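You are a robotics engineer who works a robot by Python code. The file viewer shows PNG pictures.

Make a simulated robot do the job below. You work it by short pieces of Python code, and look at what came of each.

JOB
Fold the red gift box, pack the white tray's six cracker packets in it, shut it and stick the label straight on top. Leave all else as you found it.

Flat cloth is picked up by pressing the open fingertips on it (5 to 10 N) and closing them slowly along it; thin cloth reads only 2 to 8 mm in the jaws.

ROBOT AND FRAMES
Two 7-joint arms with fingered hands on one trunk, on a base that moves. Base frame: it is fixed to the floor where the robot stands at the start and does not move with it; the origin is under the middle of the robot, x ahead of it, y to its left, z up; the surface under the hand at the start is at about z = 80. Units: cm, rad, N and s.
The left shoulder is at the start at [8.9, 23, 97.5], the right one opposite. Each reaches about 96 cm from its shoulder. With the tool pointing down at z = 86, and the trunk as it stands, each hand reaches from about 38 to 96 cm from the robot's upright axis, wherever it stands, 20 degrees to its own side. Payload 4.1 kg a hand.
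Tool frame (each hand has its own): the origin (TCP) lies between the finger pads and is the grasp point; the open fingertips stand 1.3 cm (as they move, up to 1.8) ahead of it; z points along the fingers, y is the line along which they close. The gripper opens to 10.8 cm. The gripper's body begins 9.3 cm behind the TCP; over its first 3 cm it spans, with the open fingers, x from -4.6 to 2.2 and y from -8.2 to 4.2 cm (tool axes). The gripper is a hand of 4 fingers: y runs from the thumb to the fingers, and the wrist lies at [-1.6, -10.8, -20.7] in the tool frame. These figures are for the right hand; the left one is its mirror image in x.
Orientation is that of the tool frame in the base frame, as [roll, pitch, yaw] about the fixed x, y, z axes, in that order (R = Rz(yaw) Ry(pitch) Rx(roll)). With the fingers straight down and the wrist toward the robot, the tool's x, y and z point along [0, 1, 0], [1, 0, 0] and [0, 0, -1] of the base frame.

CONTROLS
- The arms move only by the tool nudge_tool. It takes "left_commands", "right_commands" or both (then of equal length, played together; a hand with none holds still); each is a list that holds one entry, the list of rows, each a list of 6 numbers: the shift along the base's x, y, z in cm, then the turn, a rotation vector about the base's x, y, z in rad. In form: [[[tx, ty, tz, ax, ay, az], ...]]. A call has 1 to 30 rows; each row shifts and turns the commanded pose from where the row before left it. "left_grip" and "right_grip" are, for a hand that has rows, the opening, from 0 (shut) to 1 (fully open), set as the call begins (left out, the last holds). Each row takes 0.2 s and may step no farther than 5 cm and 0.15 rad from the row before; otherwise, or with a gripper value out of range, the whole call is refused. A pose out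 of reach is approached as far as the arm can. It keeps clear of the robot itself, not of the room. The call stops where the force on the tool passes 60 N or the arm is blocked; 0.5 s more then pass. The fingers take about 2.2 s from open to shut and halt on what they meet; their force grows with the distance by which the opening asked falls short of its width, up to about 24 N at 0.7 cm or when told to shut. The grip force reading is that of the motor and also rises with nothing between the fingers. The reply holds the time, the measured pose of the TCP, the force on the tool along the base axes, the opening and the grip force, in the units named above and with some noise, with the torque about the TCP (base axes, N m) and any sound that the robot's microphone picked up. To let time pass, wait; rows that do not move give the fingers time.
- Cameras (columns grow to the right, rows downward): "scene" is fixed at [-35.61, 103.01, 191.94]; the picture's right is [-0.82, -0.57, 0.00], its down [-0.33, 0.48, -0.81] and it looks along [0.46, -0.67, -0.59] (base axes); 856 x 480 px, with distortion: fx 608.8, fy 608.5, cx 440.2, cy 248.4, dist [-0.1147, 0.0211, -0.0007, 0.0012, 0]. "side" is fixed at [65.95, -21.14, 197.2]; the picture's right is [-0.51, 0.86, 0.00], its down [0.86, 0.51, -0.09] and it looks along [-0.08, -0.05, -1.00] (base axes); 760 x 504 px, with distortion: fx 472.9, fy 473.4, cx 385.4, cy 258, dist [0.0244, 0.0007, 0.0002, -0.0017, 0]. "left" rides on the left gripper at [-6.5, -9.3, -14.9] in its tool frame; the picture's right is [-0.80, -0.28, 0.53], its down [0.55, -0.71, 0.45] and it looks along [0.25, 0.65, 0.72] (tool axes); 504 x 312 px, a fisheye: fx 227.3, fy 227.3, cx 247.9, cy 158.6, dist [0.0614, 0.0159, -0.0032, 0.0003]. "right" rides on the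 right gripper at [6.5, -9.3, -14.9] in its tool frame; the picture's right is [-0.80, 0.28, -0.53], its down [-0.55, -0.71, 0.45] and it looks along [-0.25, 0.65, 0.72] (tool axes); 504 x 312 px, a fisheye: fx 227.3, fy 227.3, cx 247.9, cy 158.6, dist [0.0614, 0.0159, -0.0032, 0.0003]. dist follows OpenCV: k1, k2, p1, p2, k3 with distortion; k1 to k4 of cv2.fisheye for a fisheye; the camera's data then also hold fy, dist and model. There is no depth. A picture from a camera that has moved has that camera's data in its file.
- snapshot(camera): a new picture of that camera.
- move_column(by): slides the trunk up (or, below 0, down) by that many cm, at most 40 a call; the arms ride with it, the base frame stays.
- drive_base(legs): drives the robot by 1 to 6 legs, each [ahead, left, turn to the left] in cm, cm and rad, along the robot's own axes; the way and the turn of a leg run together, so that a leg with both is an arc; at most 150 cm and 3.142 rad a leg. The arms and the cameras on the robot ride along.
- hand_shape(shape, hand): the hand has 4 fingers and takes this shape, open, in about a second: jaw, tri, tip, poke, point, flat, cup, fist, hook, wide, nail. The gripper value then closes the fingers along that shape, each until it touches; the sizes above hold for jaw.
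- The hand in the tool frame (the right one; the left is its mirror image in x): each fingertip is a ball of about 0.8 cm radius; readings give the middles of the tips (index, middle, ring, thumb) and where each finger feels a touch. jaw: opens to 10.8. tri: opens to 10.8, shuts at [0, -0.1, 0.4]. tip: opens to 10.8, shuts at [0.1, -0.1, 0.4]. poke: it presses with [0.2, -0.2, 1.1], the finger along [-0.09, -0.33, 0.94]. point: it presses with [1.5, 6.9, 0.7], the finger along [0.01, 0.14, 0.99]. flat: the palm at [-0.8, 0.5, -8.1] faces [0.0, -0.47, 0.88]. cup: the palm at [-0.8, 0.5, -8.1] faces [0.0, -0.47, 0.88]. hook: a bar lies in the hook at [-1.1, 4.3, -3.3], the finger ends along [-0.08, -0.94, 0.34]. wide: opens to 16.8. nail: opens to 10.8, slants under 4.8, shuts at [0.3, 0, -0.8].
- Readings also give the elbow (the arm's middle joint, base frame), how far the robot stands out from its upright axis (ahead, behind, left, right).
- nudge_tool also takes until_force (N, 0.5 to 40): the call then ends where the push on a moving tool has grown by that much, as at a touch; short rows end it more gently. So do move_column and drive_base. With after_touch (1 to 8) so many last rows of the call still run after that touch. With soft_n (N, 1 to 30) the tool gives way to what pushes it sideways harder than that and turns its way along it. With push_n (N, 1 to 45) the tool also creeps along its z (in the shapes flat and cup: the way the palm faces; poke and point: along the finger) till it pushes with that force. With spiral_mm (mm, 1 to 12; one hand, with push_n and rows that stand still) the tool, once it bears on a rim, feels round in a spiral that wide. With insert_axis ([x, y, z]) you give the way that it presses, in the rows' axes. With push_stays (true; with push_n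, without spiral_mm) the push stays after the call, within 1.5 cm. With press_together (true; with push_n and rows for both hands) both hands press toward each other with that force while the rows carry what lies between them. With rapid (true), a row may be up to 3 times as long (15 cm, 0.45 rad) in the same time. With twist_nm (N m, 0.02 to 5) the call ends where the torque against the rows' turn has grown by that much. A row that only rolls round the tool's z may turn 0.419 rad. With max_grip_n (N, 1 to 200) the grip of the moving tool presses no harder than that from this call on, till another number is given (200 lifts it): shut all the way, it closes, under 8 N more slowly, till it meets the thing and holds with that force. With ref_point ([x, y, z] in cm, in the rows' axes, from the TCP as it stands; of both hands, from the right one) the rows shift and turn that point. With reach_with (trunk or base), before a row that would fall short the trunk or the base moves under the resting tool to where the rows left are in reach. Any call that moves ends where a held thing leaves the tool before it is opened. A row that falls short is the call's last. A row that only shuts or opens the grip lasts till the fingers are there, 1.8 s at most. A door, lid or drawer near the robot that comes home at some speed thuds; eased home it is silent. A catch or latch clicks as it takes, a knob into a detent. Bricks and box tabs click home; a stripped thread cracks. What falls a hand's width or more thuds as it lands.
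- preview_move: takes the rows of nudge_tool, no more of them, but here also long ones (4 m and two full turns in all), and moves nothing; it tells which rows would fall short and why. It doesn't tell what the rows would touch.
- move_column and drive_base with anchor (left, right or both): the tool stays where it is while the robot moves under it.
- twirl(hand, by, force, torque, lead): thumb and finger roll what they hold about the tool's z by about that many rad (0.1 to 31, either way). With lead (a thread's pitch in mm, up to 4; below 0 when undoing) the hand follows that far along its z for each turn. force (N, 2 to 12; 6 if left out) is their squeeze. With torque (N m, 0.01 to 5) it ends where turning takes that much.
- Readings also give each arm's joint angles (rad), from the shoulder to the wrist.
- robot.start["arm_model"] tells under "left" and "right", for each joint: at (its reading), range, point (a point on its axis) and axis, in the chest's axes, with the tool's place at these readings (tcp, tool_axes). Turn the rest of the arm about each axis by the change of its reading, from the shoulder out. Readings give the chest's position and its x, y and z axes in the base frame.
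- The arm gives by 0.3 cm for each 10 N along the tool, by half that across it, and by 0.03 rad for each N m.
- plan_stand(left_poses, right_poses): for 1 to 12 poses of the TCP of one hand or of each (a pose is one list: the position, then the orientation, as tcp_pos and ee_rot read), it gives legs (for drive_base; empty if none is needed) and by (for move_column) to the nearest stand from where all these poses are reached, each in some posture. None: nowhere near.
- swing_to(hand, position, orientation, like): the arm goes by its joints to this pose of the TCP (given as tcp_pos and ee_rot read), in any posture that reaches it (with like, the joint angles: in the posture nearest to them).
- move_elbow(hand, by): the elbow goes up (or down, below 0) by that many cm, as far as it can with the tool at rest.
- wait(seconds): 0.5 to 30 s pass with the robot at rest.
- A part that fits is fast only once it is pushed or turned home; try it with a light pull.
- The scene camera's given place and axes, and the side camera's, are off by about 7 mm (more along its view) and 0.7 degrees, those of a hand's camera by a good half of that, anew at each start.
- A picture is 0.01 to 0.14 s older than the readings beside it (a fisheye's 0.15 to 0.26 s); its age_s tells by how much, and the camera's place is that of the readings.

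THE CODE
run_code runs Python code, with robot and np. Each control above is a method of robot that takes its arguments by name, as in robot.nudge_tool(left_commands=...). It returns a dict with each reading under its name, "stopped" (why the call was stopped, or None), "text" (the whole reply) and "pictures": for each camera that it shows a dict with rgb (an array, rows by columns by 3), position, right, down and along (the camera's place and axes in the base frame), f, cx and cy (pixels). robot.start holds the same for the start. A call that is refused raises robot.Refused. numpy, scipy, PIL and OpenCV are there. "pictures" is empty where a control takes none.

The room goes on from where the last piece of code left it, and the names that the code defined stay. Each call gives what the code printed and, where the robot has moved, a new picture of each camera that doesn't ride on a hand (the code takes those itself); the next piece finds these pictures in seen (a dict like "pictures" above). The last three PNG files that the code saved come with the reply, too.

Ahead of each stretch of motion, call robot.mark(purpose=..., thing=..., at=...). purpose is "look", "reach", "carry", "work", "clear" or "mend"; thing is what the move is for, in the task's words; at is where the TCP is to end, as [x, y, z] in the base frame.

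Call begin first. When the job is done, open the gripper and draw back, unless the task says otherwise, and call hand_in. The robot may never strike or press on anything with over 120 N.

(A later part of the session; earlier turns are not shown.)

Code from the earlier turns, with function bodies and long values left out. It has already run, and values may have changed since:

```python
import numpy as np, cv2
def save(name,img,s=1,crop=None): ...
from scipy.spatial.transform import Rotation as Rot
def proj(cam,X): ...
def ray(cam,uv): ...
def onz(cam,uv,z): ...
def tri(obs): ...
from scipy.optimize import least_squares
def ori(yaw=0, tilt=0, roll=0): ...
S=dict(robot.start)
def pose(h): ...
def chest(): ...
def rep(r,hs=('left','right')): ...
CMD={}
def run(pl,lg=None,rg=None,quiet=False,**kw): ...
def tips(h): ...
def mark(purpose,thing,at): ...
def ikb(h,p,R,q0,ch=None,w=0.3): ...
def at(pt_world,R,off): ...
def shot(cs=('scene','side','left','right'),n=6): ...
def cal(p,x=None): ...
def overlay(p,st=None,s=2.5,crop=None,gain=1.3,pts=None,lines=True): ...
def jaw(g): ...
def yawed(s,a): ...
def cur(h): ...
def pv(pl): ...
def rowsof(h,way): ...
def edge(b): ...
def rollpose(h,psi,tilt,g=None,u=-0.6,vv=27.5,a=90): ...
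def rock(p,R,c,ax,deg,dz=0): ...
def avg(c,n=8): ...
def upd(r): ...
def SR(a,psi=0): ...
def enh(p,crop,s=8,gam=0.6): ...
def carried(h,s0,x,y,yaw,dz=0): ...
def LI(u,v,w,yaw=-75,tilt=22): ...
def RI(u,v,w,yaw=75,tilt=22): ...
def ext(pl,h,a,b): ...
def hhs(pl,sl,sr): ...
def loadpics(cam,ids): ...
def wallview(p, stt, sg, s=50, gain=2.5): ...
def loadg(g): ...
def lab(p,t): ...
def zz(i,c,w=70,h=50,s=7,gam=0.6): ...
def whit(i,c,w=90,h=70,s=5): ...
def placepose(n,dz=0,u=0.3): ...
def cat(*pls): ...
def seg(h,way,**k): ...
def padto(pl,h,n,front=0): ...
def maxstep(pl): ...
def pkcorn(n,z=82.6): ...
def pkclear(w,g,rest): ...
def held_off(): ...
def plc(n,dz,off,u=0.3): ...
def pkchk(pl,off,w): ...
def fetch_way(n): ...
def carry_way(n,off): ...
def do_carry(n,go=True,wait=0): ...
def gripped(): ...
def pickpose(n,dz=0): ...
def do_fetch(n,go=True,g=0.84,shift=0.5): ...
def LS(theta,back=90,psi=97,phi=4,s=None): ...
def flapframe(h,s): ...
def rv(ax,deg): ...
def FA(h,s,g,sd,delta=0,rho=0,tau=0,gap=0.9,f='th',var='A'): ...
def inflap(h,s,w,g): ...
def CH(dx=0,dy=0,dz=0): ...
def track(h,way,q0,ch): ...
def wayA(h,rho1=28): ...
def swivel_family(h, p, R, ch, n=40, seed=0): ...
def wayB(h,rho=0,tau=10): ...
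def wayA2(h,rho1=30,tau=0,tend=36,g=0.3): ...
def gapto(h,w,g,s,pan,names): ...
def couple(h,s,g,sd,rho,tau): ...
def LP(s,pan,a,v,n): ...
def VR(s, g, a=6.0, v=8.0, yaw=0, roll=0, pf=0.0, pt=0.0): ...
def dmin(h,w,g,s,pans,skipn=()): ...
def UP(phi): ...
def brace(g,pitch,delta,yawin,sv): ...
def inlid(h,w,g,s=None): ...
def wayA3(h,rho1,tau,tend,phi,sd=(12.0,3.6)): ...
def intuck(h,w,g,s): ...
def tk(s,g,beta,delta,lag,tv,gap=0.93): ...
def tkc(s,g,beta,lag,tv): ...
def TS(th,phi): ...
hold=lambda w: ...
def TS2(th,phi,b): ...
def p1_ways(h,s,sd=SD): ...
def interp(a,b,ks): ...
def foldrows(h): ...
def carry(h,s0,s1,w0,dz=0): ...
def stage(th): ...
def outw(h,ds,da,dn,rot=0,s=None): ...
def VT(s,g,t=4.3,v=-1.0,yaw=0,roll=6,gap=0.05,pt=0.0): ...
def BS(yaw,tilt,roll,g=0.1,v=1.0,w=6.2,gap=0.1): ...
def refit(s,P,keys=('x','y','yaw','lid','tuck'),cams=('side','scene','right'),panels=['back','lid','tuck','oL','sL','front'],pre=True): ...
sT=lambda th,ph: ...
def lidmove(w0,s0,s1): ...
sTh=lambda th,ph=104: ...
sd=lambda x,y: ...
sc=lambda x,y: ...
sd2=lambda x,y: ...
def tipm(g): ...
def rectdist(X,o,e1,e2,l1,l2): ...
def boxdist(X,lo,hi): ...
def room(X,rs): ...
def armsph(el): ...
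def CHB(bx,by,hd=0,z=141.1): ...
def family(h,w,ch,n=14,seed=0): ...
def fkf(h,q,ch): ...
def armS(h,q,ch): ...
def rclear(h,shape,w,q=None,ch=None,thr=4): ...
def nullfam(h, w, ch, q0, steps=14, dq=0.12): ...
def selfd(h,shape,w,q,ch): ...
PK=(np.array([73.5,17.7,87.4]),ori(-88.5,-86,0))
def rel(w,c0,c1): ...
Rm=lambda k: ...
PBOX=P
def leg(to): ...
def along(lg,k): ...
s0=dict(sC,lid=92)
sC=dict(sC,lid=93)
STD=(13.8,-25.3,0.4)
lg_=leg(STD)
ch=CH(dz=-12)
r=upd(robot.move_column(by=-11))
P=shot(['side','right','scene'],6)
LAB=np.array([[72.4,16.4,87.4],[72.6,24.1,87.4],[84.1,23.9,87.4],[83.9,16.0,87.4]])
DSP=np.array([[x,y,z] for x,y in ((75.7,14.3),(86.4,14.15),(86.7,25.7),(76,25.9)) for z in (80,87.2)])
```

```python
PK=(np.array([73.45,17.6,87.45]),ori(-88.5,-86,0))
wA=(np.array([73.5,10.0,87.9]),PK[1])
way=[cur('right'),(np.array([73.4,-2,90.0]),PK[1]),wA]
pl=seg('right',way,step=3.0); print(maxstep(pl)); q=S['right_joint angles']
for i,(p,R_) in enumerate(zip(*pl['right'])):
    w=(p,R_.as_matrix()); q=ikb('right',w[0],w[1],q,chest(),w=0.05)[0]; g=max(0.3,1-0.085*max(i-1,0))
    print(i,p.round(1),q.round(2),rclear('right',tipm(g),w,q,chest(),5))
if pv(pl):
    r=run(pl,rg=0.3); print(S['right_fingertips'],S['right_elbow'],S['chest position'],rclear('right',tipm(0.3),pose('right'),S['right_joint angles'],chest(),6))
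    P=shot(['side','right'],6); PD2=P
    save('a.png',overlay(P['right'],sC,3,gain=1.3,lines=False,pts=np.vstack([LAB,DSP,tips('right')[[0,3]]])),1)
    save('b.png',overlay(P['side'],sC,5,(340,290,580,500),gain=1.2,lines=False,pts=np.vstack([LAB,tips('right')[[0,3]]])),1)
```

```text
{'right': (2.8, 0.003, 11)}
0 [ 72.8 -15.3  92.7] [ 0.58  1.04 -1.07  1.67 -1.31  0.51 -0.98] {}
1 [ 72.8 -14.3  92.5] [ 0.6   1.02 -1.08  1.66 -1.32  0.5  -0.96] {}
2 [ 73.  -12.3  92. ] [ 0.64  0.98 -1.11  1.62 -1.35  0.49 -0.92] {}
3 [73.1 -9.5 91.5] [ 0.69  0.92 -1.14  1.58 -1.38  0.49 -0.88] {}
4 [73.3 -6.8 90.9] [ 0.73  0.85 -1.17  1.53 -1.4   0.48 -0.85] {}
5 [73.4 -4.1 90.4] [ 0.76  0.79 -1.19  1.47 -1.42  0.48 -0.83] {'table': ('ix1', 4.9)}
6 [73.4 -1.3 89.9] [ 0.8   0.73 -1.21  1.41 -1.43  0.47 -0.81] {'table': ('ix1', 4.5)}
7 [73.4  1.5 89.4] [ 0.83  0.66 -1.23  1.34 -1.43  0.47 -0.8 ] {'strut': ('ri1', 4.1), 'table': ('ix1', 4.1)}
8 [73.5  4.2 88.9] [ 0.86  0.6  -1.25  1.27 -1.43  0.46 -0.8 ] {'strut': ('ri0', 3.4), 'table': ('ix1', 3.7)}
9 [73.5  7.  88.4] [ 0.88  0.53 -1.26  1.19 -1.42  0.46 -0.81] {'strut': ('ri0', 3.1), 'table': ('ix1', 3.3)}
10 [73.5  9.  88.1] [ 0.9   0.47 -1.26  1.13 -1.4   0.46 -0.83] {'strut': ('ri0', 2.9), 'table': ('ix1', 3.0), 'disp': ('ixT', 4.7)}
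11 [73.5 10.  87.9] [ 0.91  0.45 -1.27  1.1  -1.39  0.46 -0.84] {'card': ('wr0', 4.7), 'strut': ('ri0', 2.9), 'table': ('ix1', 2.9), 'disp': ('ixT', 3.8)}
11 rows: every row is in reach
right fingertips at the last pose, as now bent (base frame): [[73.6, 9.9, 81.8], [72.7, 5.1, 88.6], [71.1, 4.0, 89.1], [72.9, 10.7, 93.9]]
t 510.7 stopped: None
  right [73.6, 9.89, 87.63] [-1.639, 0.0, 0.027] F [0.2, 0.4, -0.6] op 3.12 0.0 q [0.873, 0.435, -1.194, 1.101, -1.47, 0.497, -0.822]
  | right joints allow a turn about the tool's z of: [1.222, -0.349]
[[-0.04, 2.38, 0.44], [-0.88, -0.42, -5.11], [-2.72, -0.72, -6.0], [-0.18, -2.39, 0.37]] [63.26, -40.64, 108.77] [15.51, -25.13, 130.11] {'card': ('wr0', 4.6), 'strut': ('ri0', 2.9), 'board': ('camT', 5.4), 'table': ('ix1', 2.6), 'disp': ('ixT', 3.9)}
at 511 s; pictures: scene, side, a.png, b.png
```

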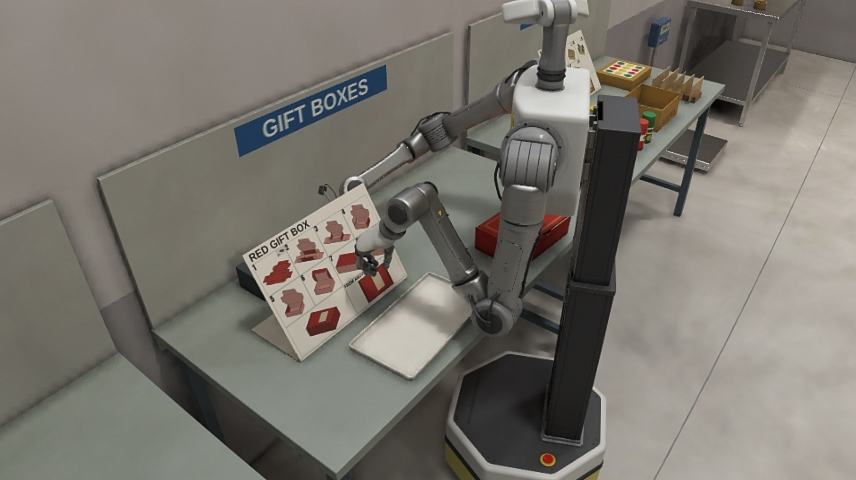

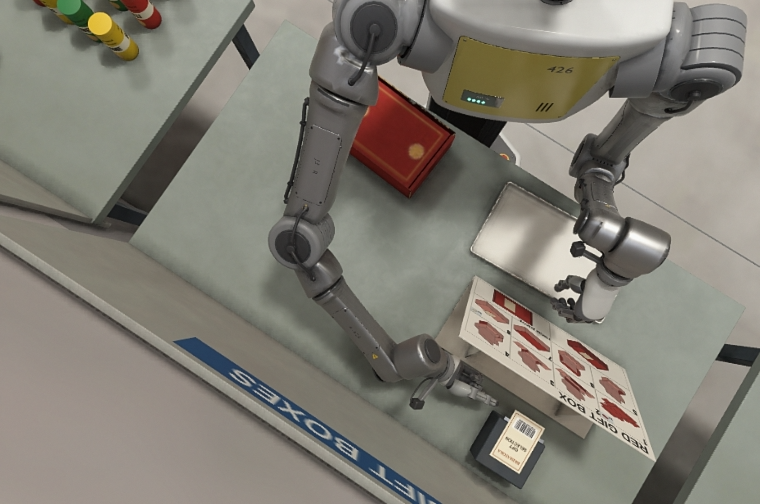

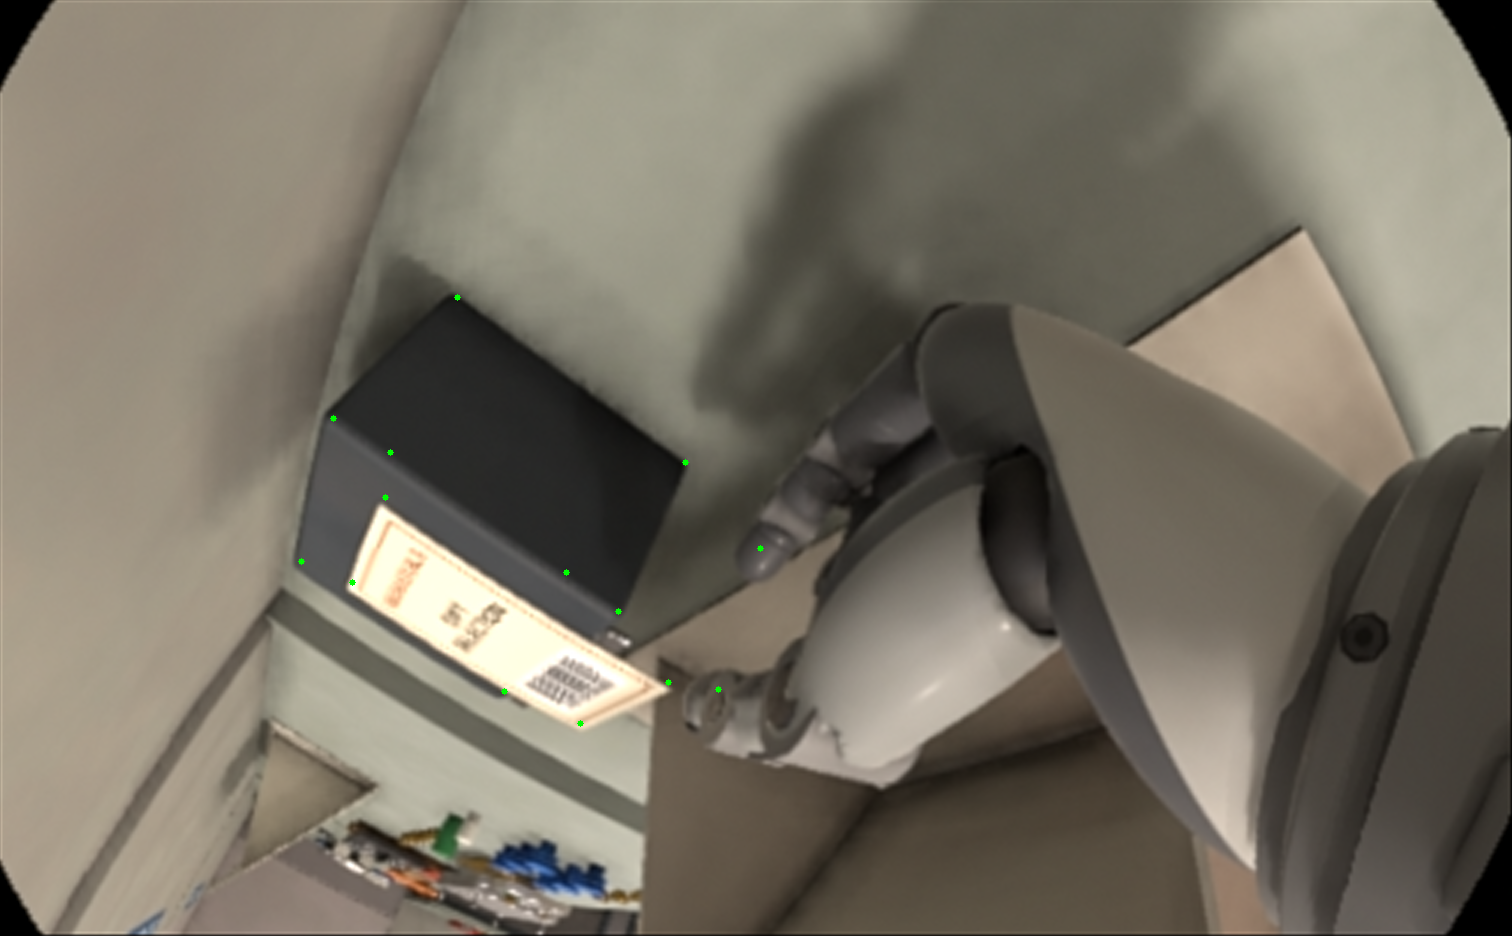

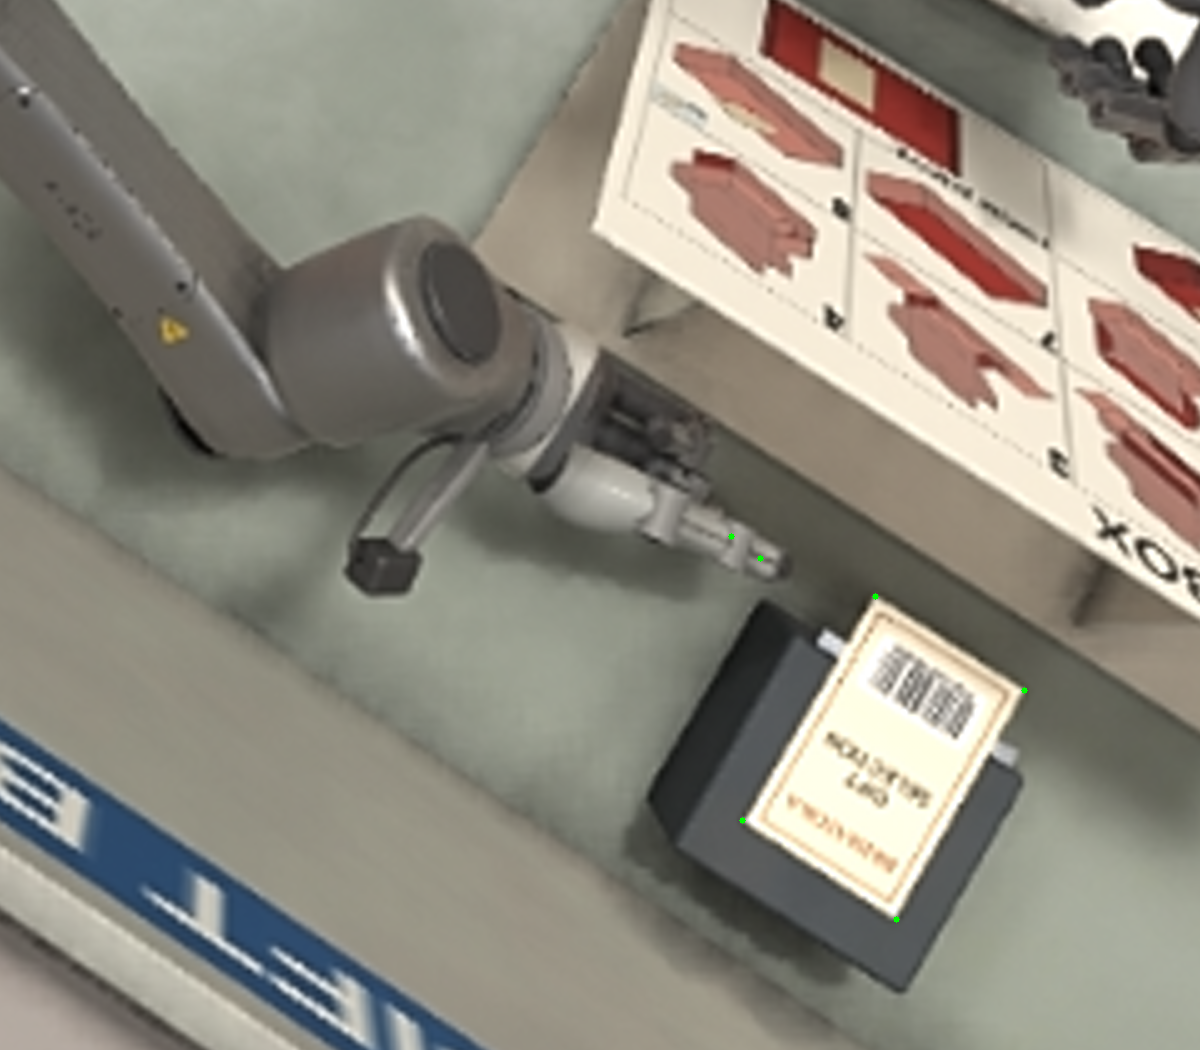

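```python
def corners(pic,approx,s=8,thr=None,pad=8):
    # fit the four edges of the bright label near the given corners, in undistorted rays
    c=cal(pic); g=np.asarray(pic['rgb'],np.float32); g=g[...,1]
    approx=np.array(approx,float); N=[]; pts_=[]
    for i in range(4):
        a,b=approx[i],approx[(i+1)%4]; t=(b-a)/np.linalg.norm(b-a); n=np.array([t[1],-t[0]])
        if n@(a-approx.mean(0))<0: n=-n
        E=[]
        for k in np.linspace(0.12,0.88,16):
            d=np.arange(-2.5,2.51,0.1); xy=(a+(b-a)*k+d[:,None]*n).astype(np.float32)
            v=cv2.remap(g,xy[None,:,0],xy[None,:,1],cv2.INTER_CUBIC)[0]; dv=-np.gradient(v); j=dv.argmax()
            if dv[j]>1.5: E.append(xy[j])
        D_=ray(c,np.array(E)); w=np.ones(len(D_))
        for _ in range(4):
            nn=np.linalg.svd(D_*w[:,None])[2][-1]; w=1/np.sqrt(1+((D_@nn)*c['f']/0.3)**2)
        N.append(nn)
    out=[]
    for i in range(4):
        d=np.cross(N[i-1],N[i]); d/=np.linalg.norm(d); d*=np.sign(d@c['along']); out.append(proj(c,c['position']+30*d))
    return np.array(out).reshape(4,2)
cR=corners(PD2['right'],np.array([[670,689],[582,728],[348,588],[379,504]])/3)
cS=corners(PD2['side'],np.array([[876,597],[1025,690],[896,918],[744,821]])/5+[340,290])
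print((cR*3).round(),((cS-[340,290])*5).round())
LAB2=[]
for a,b in zip(cR,cS):
    X,e=tri([(cal(PD2['right']),a),(cal(PD2['side']),b)]); LAB2.append(X); print(X.round(2),e)
LAB2=np.array(LAB2); print(np.linalg.norm(LAB2-np.roll(LAB2,1,0),axis=1).round(2))
print('bar',onz(cal(PD2['right']),np.array([[633,643],[612,628]])/3,87.3).round(2))
save('a.png',overlay(PD2['right'],sC,10,(170,170,270,260),gain=1.3,lines=False),1)
```

```text
[[669. 690.]
 [579. 731.]
 [346. 590.]
 [379. 504.]] [[ 876.  596.]
 [1024.  690.]
 [ 894.  918.]
 [ 744.  821.]]
[72.34 16.31 87.71] [array([-0.1, -0. ]), array([-0. , -0.1])]
[72.59 23.91 87.8 ] [array([0.1, 0. ]), array([-0.,  0.])]
[84.06 23.56 87.94] [array([0.5, 0.3]), array([-0.2,  0.3])]
[83.9  15.94 87.75] [array([0.5, 0.3]), array([-0.1,  0.2])]
[11.57  7.61 11.47  7.62]
bar [[74.5  15.42 87.3 ]
 [75.41 15.28 87.3 ]]
at 511 s; pictures: a.png
```

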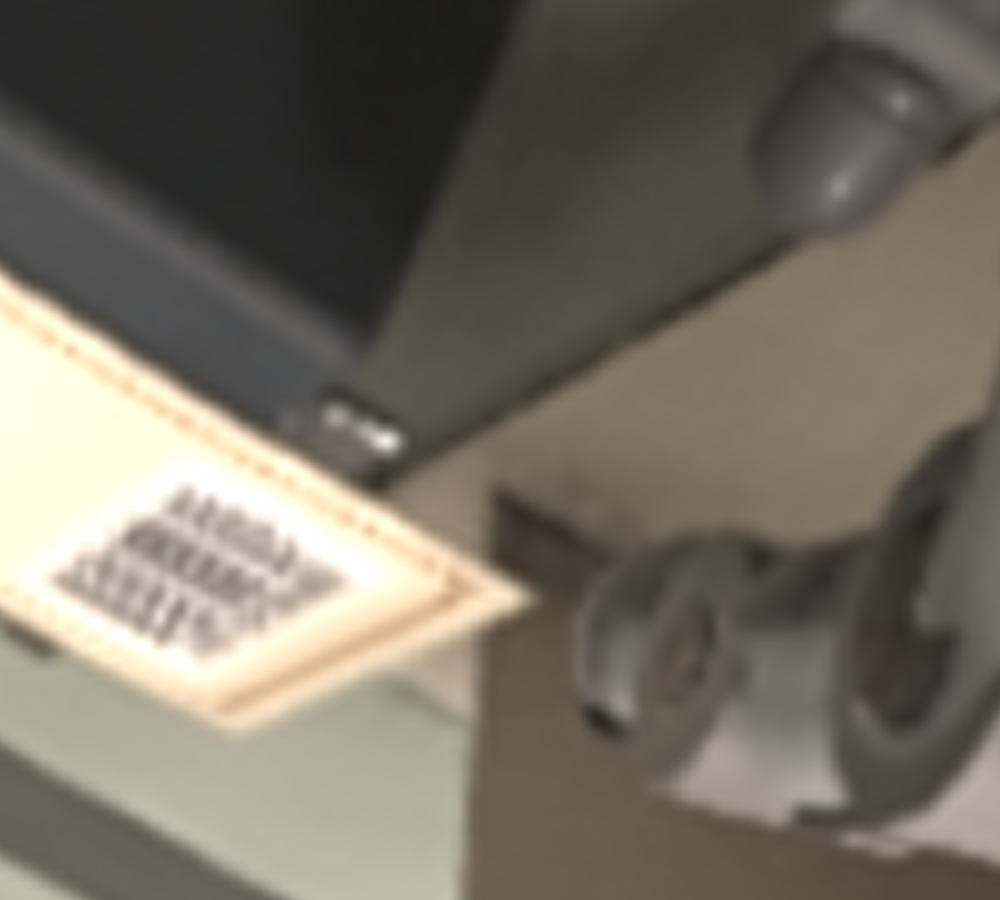

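```python
off=cur('right')[0]-pose('right')[0]; print(off.round(2))
PK=(np.array([73.43,17.75,87.78]),PK[1]); wC=(PK[0]+[off[0],0.05,off[2]],PK[1])
pl=seg('right',[cur('right'),wC],step=2.2); print(maxstep(pl))
q=ikb('right',wC[0],wC[1],S['right_joint angles'],chest(),w=0.02)[0]; print(q.round(2),rclear('right',tipm(0.25),wC,q,chest(),5))
if pv(pl):
    r=run(pl,rg=0.22,until_force=5); print(tips('right').round(2).tolist(),S['right_elbow'],rclear('right',tipm(0.22),pose('right'),S['right_joint angles'],chest(),6))
    P=shot(['side','right'],4); PD3=P
    save('a.png',overlay(P['right'],sC,6,(90,100,330,270),gain=1.3,lines=False,pts=np.vstack([LAB2,tips('right')[[0,3]]])),1)
    save('b.png',overlay(P['side'],sC,6,(390,320,570,490),gain=1.2,lines=False,pts=np.vstack([LAB2,tips('right')[[0,3]]])),1)
```

```text
[-0.1   0.11  0.27]
{'right': (1.86, 0.0, 6)}
[ 0.99  0.24 -1.29  0.84 -1.27  0.46 -0.94] {'card': ('wr0', 3.7), 'strut': ('palm0', 3.6), 'table': ('ix1', 3.1), 'disp': ('ixT', 0.6)}
6 rows: every row is in reach
right fingertips at the last pose, as now bent (base frame): [[73.4, 18.1, 85.6], [72.7, 12.8, 88.8], [70.9, 11.8, 89.2], [73.2, 18.3, 90.4]]
t 514.2 stopped: None
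  right [73.41, 17.95, 88.05] [-1.639, 0.0, 0.027] F [0.0, -0.4, -0.3] op 2.2 0.1 q [0.949, 0.227, -1.168, 0.84, -1.421, 0.522, -0.904]
  | right joints allow a turn about the tool's z of: [0.698, -0.349]
[[73.4, 18.33, 86.06], [72.67, 12.86, 88.82], [70.85, 11.94, 89.18], [73.3, 18.45, 90.03]] [61.66, -32.62, 109.33] {'card': ('wr0', 3.4), 'strut': ('palm0', 3.7), 'board': ('camT', 5.6), 'table': ('ix1', 3.1), 'disp': ('ixT', 0.5)}
at 514 s; pictures: scene, side, a.png, b.png
```

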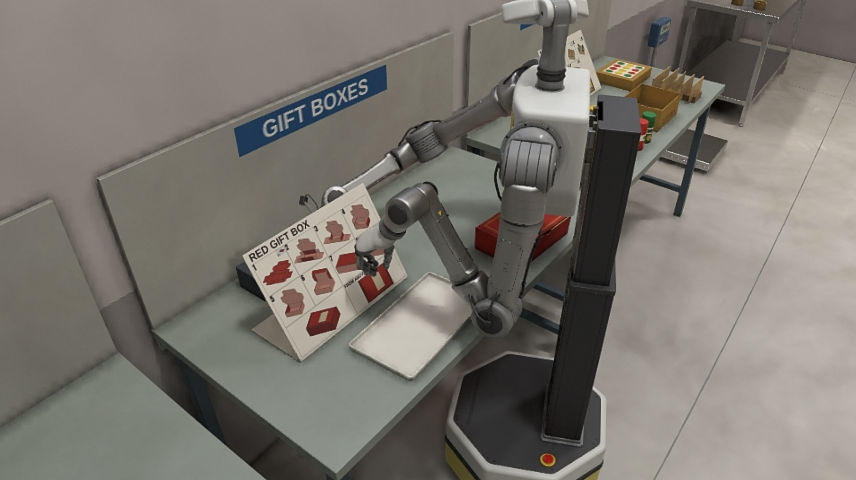

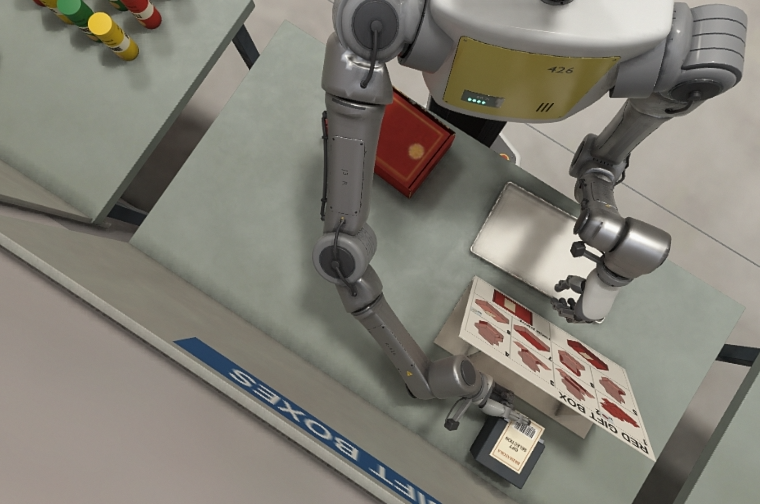

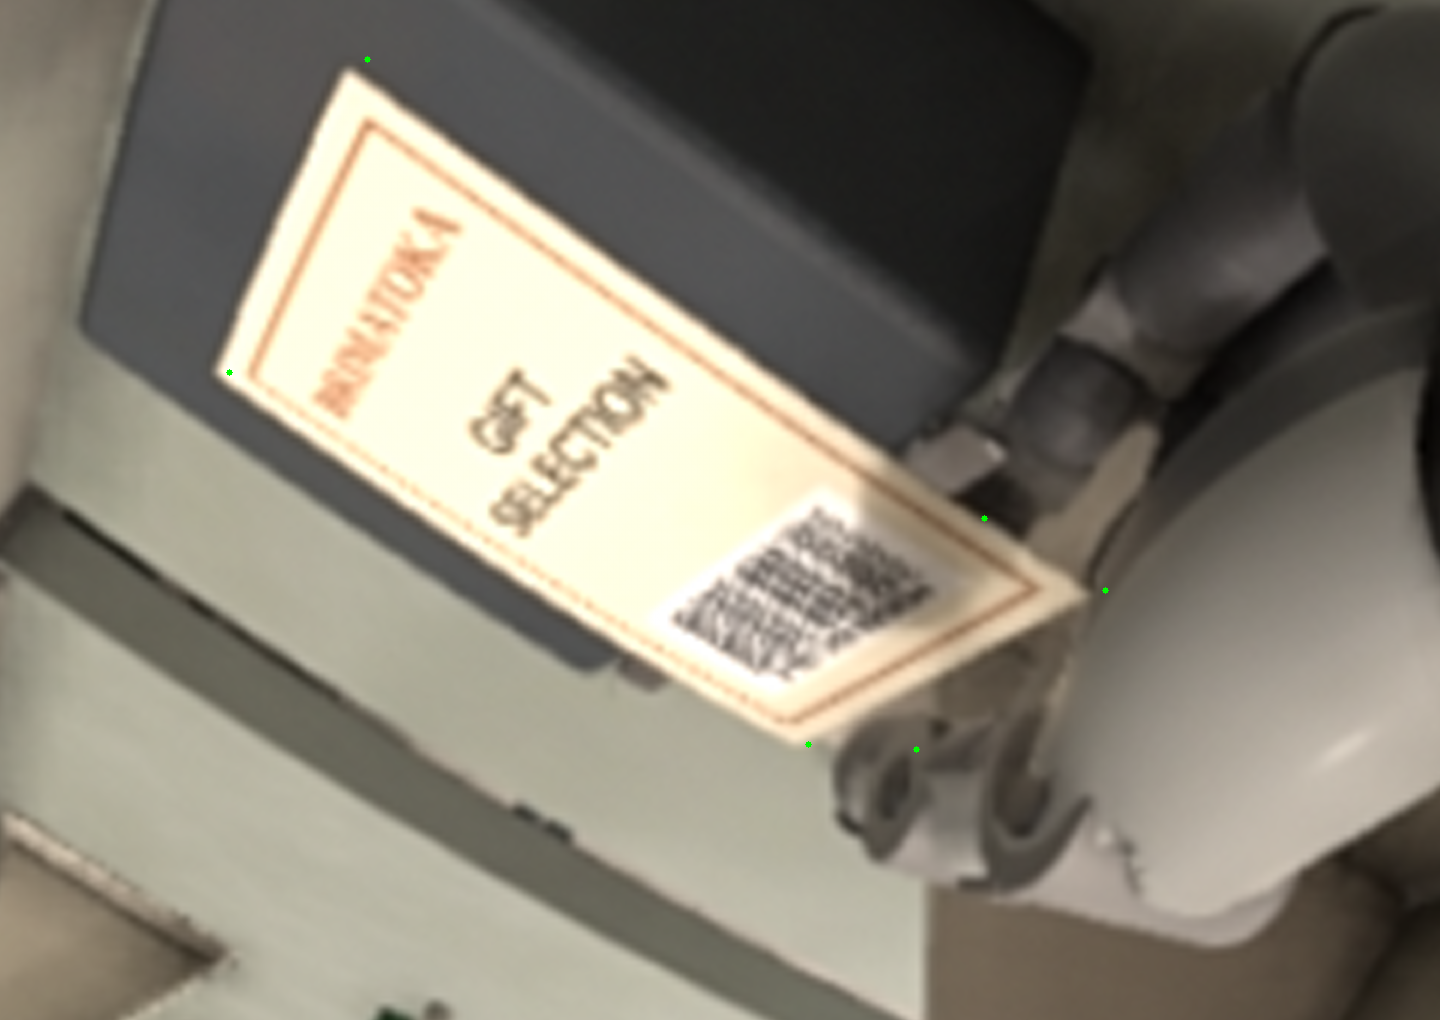

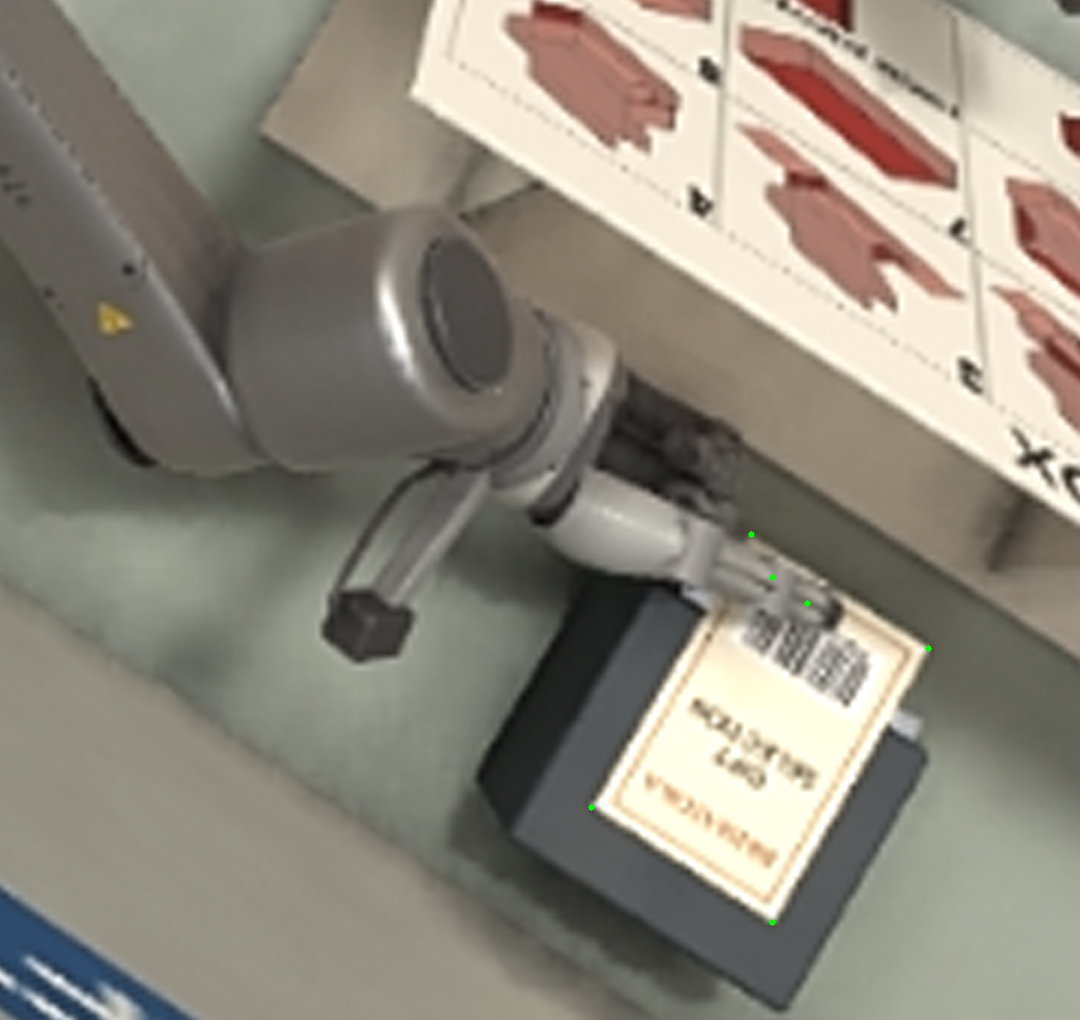

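```python
c3=corners(PD3['right'],np.array([[1088,595],[797,745],[217,370],[348,68]])/6+[90,100])
for a,b,b2 in zip(c3,cS,cR):
    X,e=tri([(cal(PD3['right']),a),(cal(PD2['side']),b)]); print(X.round(2),e)
LM=np.array([[0,0,0],[0,7.62,0],[11.5,7.62,0],[11.5,0,0.]])
def labpose(obs,x0):
    def f(x):
        X=LM@Rot.from_rotvec(x[3:]).as_matrix().T+x[:3]
        return np.concatenate([((proj(cal(p),X)-uv)*w).ravel()[np.isfinite(uv).ravel()] for p,uv,w in obs])
    s=least_squares(f,x0); return s.x,np.round(s.fun,1)
x,e=labpose([(PD3['right'],c3,1)],np.r_[72.3,16.3,87.7,0,0,0]); print(x[:3].round(2),np.degrees(x[3:]).round(1),e)
print(onz(cal(PD3['right']),c3,87.7).round(2).tolist(), onz(cal(PD3['right']),np.array([[1005,452],[962,420]])/6+[90,100],87.5).round(2).tolist())
```

```text
[72.43 16.37 87.81] [array([ 1.5, -0.2]), array([0.2, 0.6])]
[72.71 23.94 87.94] [array([1.5, 0.1]), array([0.1, 0.7])]
[84.06 23.46 88.17] [array([1. , 0.6]), array([-0.3,  0.4])]
[83.88 15.78 88.17] [array([1.2, 0.9]), array([-0.3,  0.4])]
[72.55 16.43 87.86] [ 0.8 -0.2 -1.7] [-0.2 -0.2  0.4  0.3 -0.3 -0.5  0.1  0.3]
[[72.41, 16.62, 87.7], [72.64, 24.53, 87.7], [84.33, 24.33, 87.7], [84.13, 16.31, 87.7]] [[74.84, 15.42, 87.5], [75.55, 15.39, 87.5]]
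at 514 s; pictures: none, as the robot has not moved
```

```python
w0=cur('right'); w1=(w0[0]+[0.25,0,-0.12],w0[1])
r=run(rowsof('right',[w1,w1,w1,w1,w1]),rg=0.0)
print(S['right_fingertips'],tips('right').round(2).tolist(),S.get('right_touch'),S['right_wrist_torque'])
P=shot(['side','right'],4); PD4=P
save('a.png',overlay(P['right'],sC,6,(90,100,330,270),gain=1.3,lines=False,pts=np.vstack([LAB2,tips('right')[[0,3]]])),1)
save('b.png',overlay(P['side'],sC,6,(390,320,570,490),gain=1.2,lines=False,pts=np.vstack([LAB2,tips('right')[[0,3]]])),1)
```

```text
t 515.6 stopped: None
  right [73.65, 18.06, 87.84] [-1.64, 0.001, 0.025] F [-1.1, 0.9, 0.0] op 0.02 23.6 q [0.944, 0.22, -1.159, 0.822, -1.41, 0.524, -0.925]
  | left_mean force: [0.27, 0.05, -0.06] | right_mean force: [0.02, 0.31, 0.1] | right_touch: [[0.25, -0.17, 0.45], -, -, [0.12, -0.32, 0.35]] | right joints allow a turn about the tool's z of: [0.698, -0.349]
[[0.18, 0.28, 0.43], [-0.9, -0.34, -5.4], [-2.7, -0.79, -6.23], [0.1, -0.86, 0.34]] [[73.82, 18.47, 87.53], [72.89, 12.68, 88.55], [71.11, 11.83, 89.06], [73.74, 18.46, 88.67]] [[0.25, -0.17, 0.45], None, None, [0.12, -0.32, 0.35]] [0.02, 0.04, -0.06]
at 516 s; pictures: scene, side, a.png, b.png
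```

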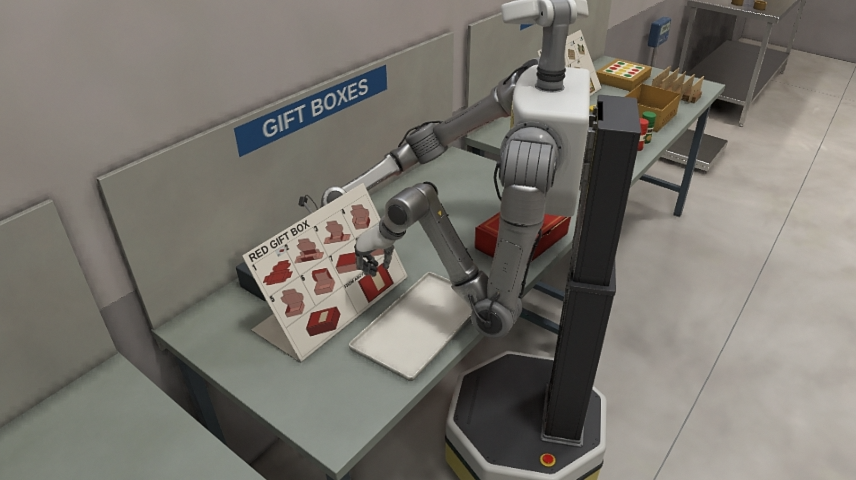

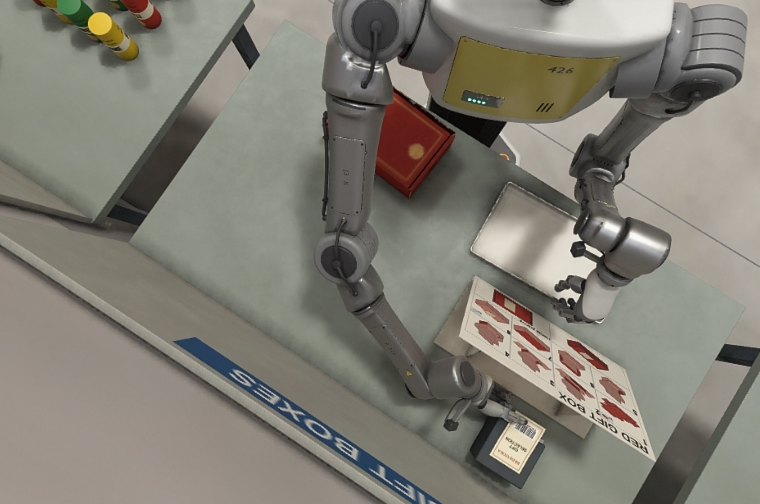

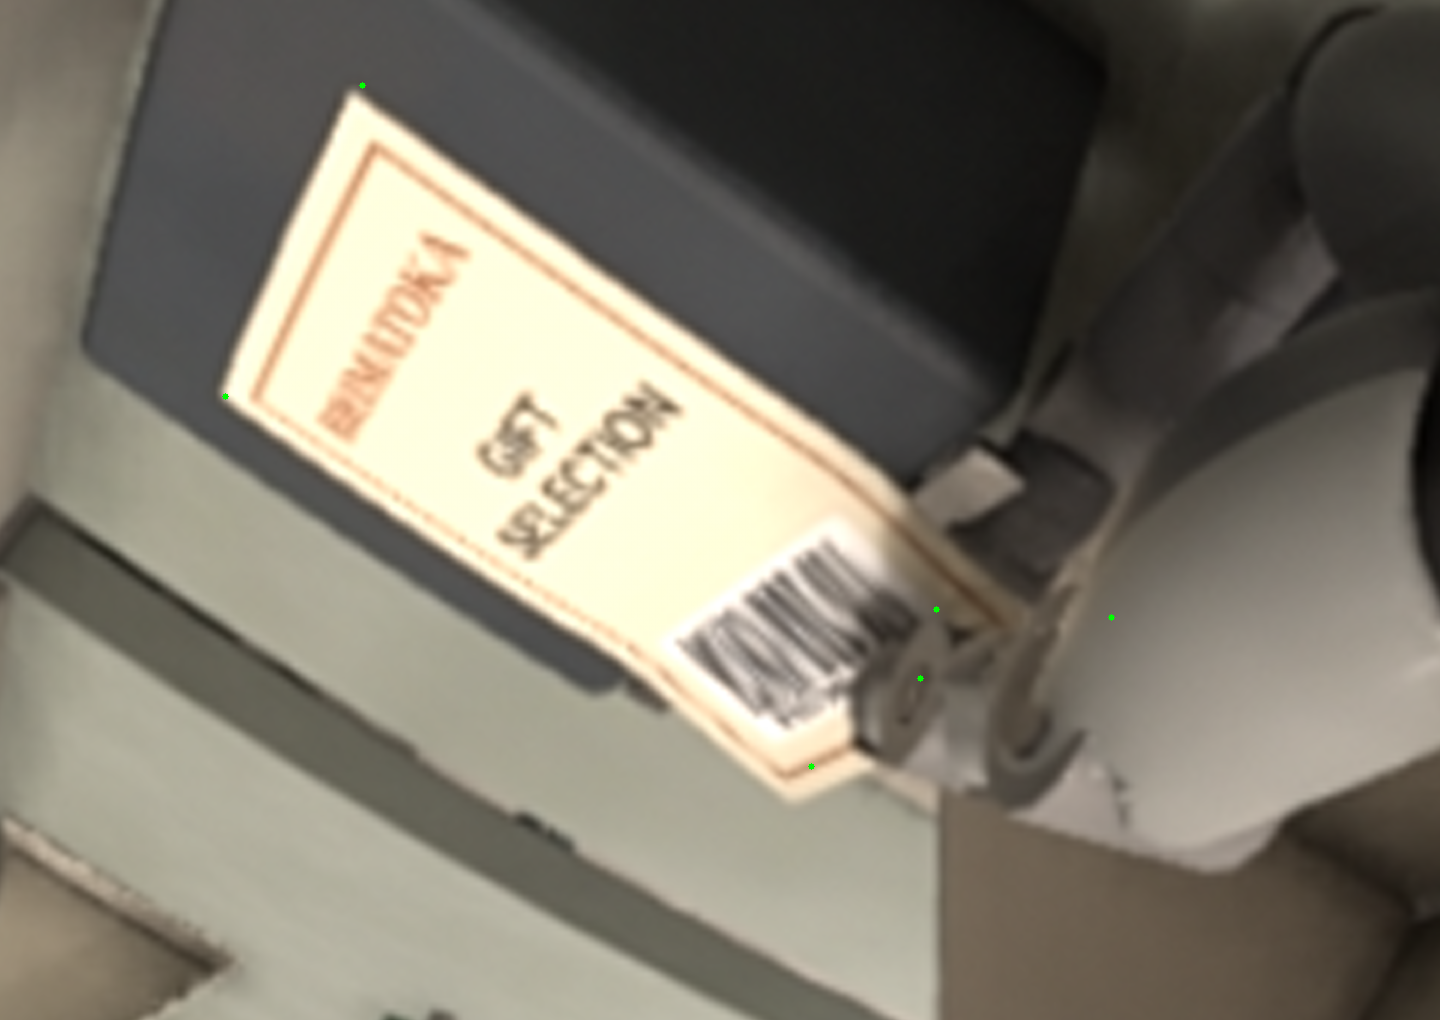

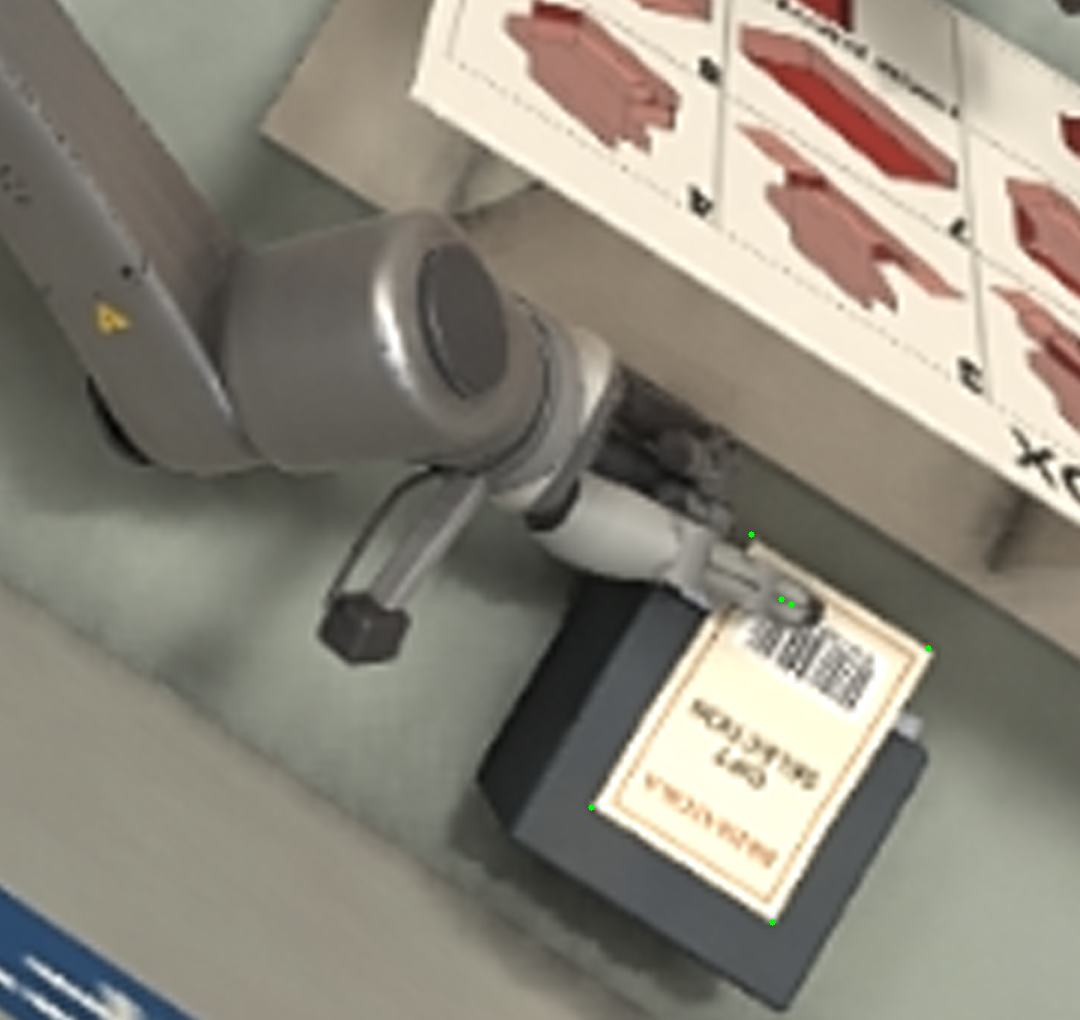

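```python
w0=cur('right'); pin=np.array([0.15,-0.28,0.4]); p0=w0[0]+w0[1]@pin; ax=np.array([0.03,1,0])
WP=[at(p0+[dx,0,h],rv(ax,ro)@w0[1],pin) for h,dx,ro in ((0.4,0.05,2),(1.0,0.15,5),(1.7,0.3,8),(2.4,0.45,11),(3.1,0.62,13.5),(3.8,0.82,15.5),(4.4,1.0,17))]
q=S['right_joint angles']
for w in WP:
    q=ikb('right',w[0],w[1],q,chest(),w=0.02)[0]; print(q.round(2),rclear('right',tipm(0),w,q,chest(),5))
pl=rowsof('right',WP)
if pv(pl):
    mark('work','label, peeled off its dispenser',WP[-1][0])
    r=run(pl,until_force=9); print(S.get('right_touch'),S['right_wrist_torque'])
    P=shot(['side','right'],3); PD5=P
    save('a.png',overlay(P['right'],sC,5,(50,70,330,290),gain=1.3,lines=False,pts=np.vstack([LAB2,tips('right')[[0,3]]])),1)
    save('b.png',overlay(P['side'],sC,6,(390,320,570,490),gain=1.2,lines=False,pts=np.vstack([LAB2,tips('right')[[0,3]]])),1)
```

```text
[ 0.99  0.24 -1.27  0.81 -1.23  0.5  -0.97] {'card': ('wr0', 4.2), 'strut': ('palm0', 4.1), 'table': ('ix1', 3.7), 'disp': ('ix2', 0.1)}
[ 0.99  0.24 -1.27  0.81 -1.17  0.53 -0.98] {'card': ('wr0', 4.6), 'strut': ('palm0', 4.1), 'board': ('camT', 4.4), 'table': ('ix1', 4.2), 'disp': ('ix1', 0.0)}
[ 1.    0.24 -1.26  0.8  -1.13  0.57 -0.98] {'strut': ('palm0', 4.3), 'board': ('camT', 3.7), 'table': ('ix1', 4.9), 'disp': ('ix1', -0.0)}
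[ 1.01  0.24 -1.25  0.79 -1.08  0.61 -0.98] {'strut': ('palmT', 4.6), 'board': ('camT', 3.1), 'disp': ('ix1', -0.0)}
[ 1.02  0.24 -1.25  0.78 -1.04  0.64 -0.98] {'strut': ('palmT', 4.7), 'board': ('camT', 2.5), 'disp': ('ix1', 0.2)}
[ 1.03  0.25 -1.25  0.77 -1.01  0.67 -0.97] {'strut': ('palmT', 5.0), 'board': ('camT', 2.0), 'disp': ('ix1', 0.5)}
[ 1.04  0.25 -1.25  0.77 -0.99  0.69 -0.96] {'board': ('camT', 1.6), 'disp': ('ix1', 0.9)}
7 rows: every row is in reach
right fingertips at the last pose, as now bent (base frame): [[74.7, 18.2, 92.0], [74.1, 12.5, 93.3], [72.5, 11.6, 94.2], [74.9, 18.2, 93.1]]
t 517.9 stopped: None
  right [74.55, 18.02, 92.27] [-1.622, 0.297, 0.028] F [0.0, 0.0, 0.0] op 0.02 11.0 q [0.983, 0.213, -1.058, 0.756, -1.216, 0.77, -0.906]
  | right_touch: [[0.24, -0.1, 0.35], -, -, [0.28, -0.3, 0.26]] | right joints allow a turn about the tool's z of: [0.524, -0.698]
[[0.24, -0.1, 0.35], None, None, [0.28, -0.3, 0.26]] [0.0, 0.0, 0.01]
at 518 s; pictures: scene, side, a.png, b.png
```

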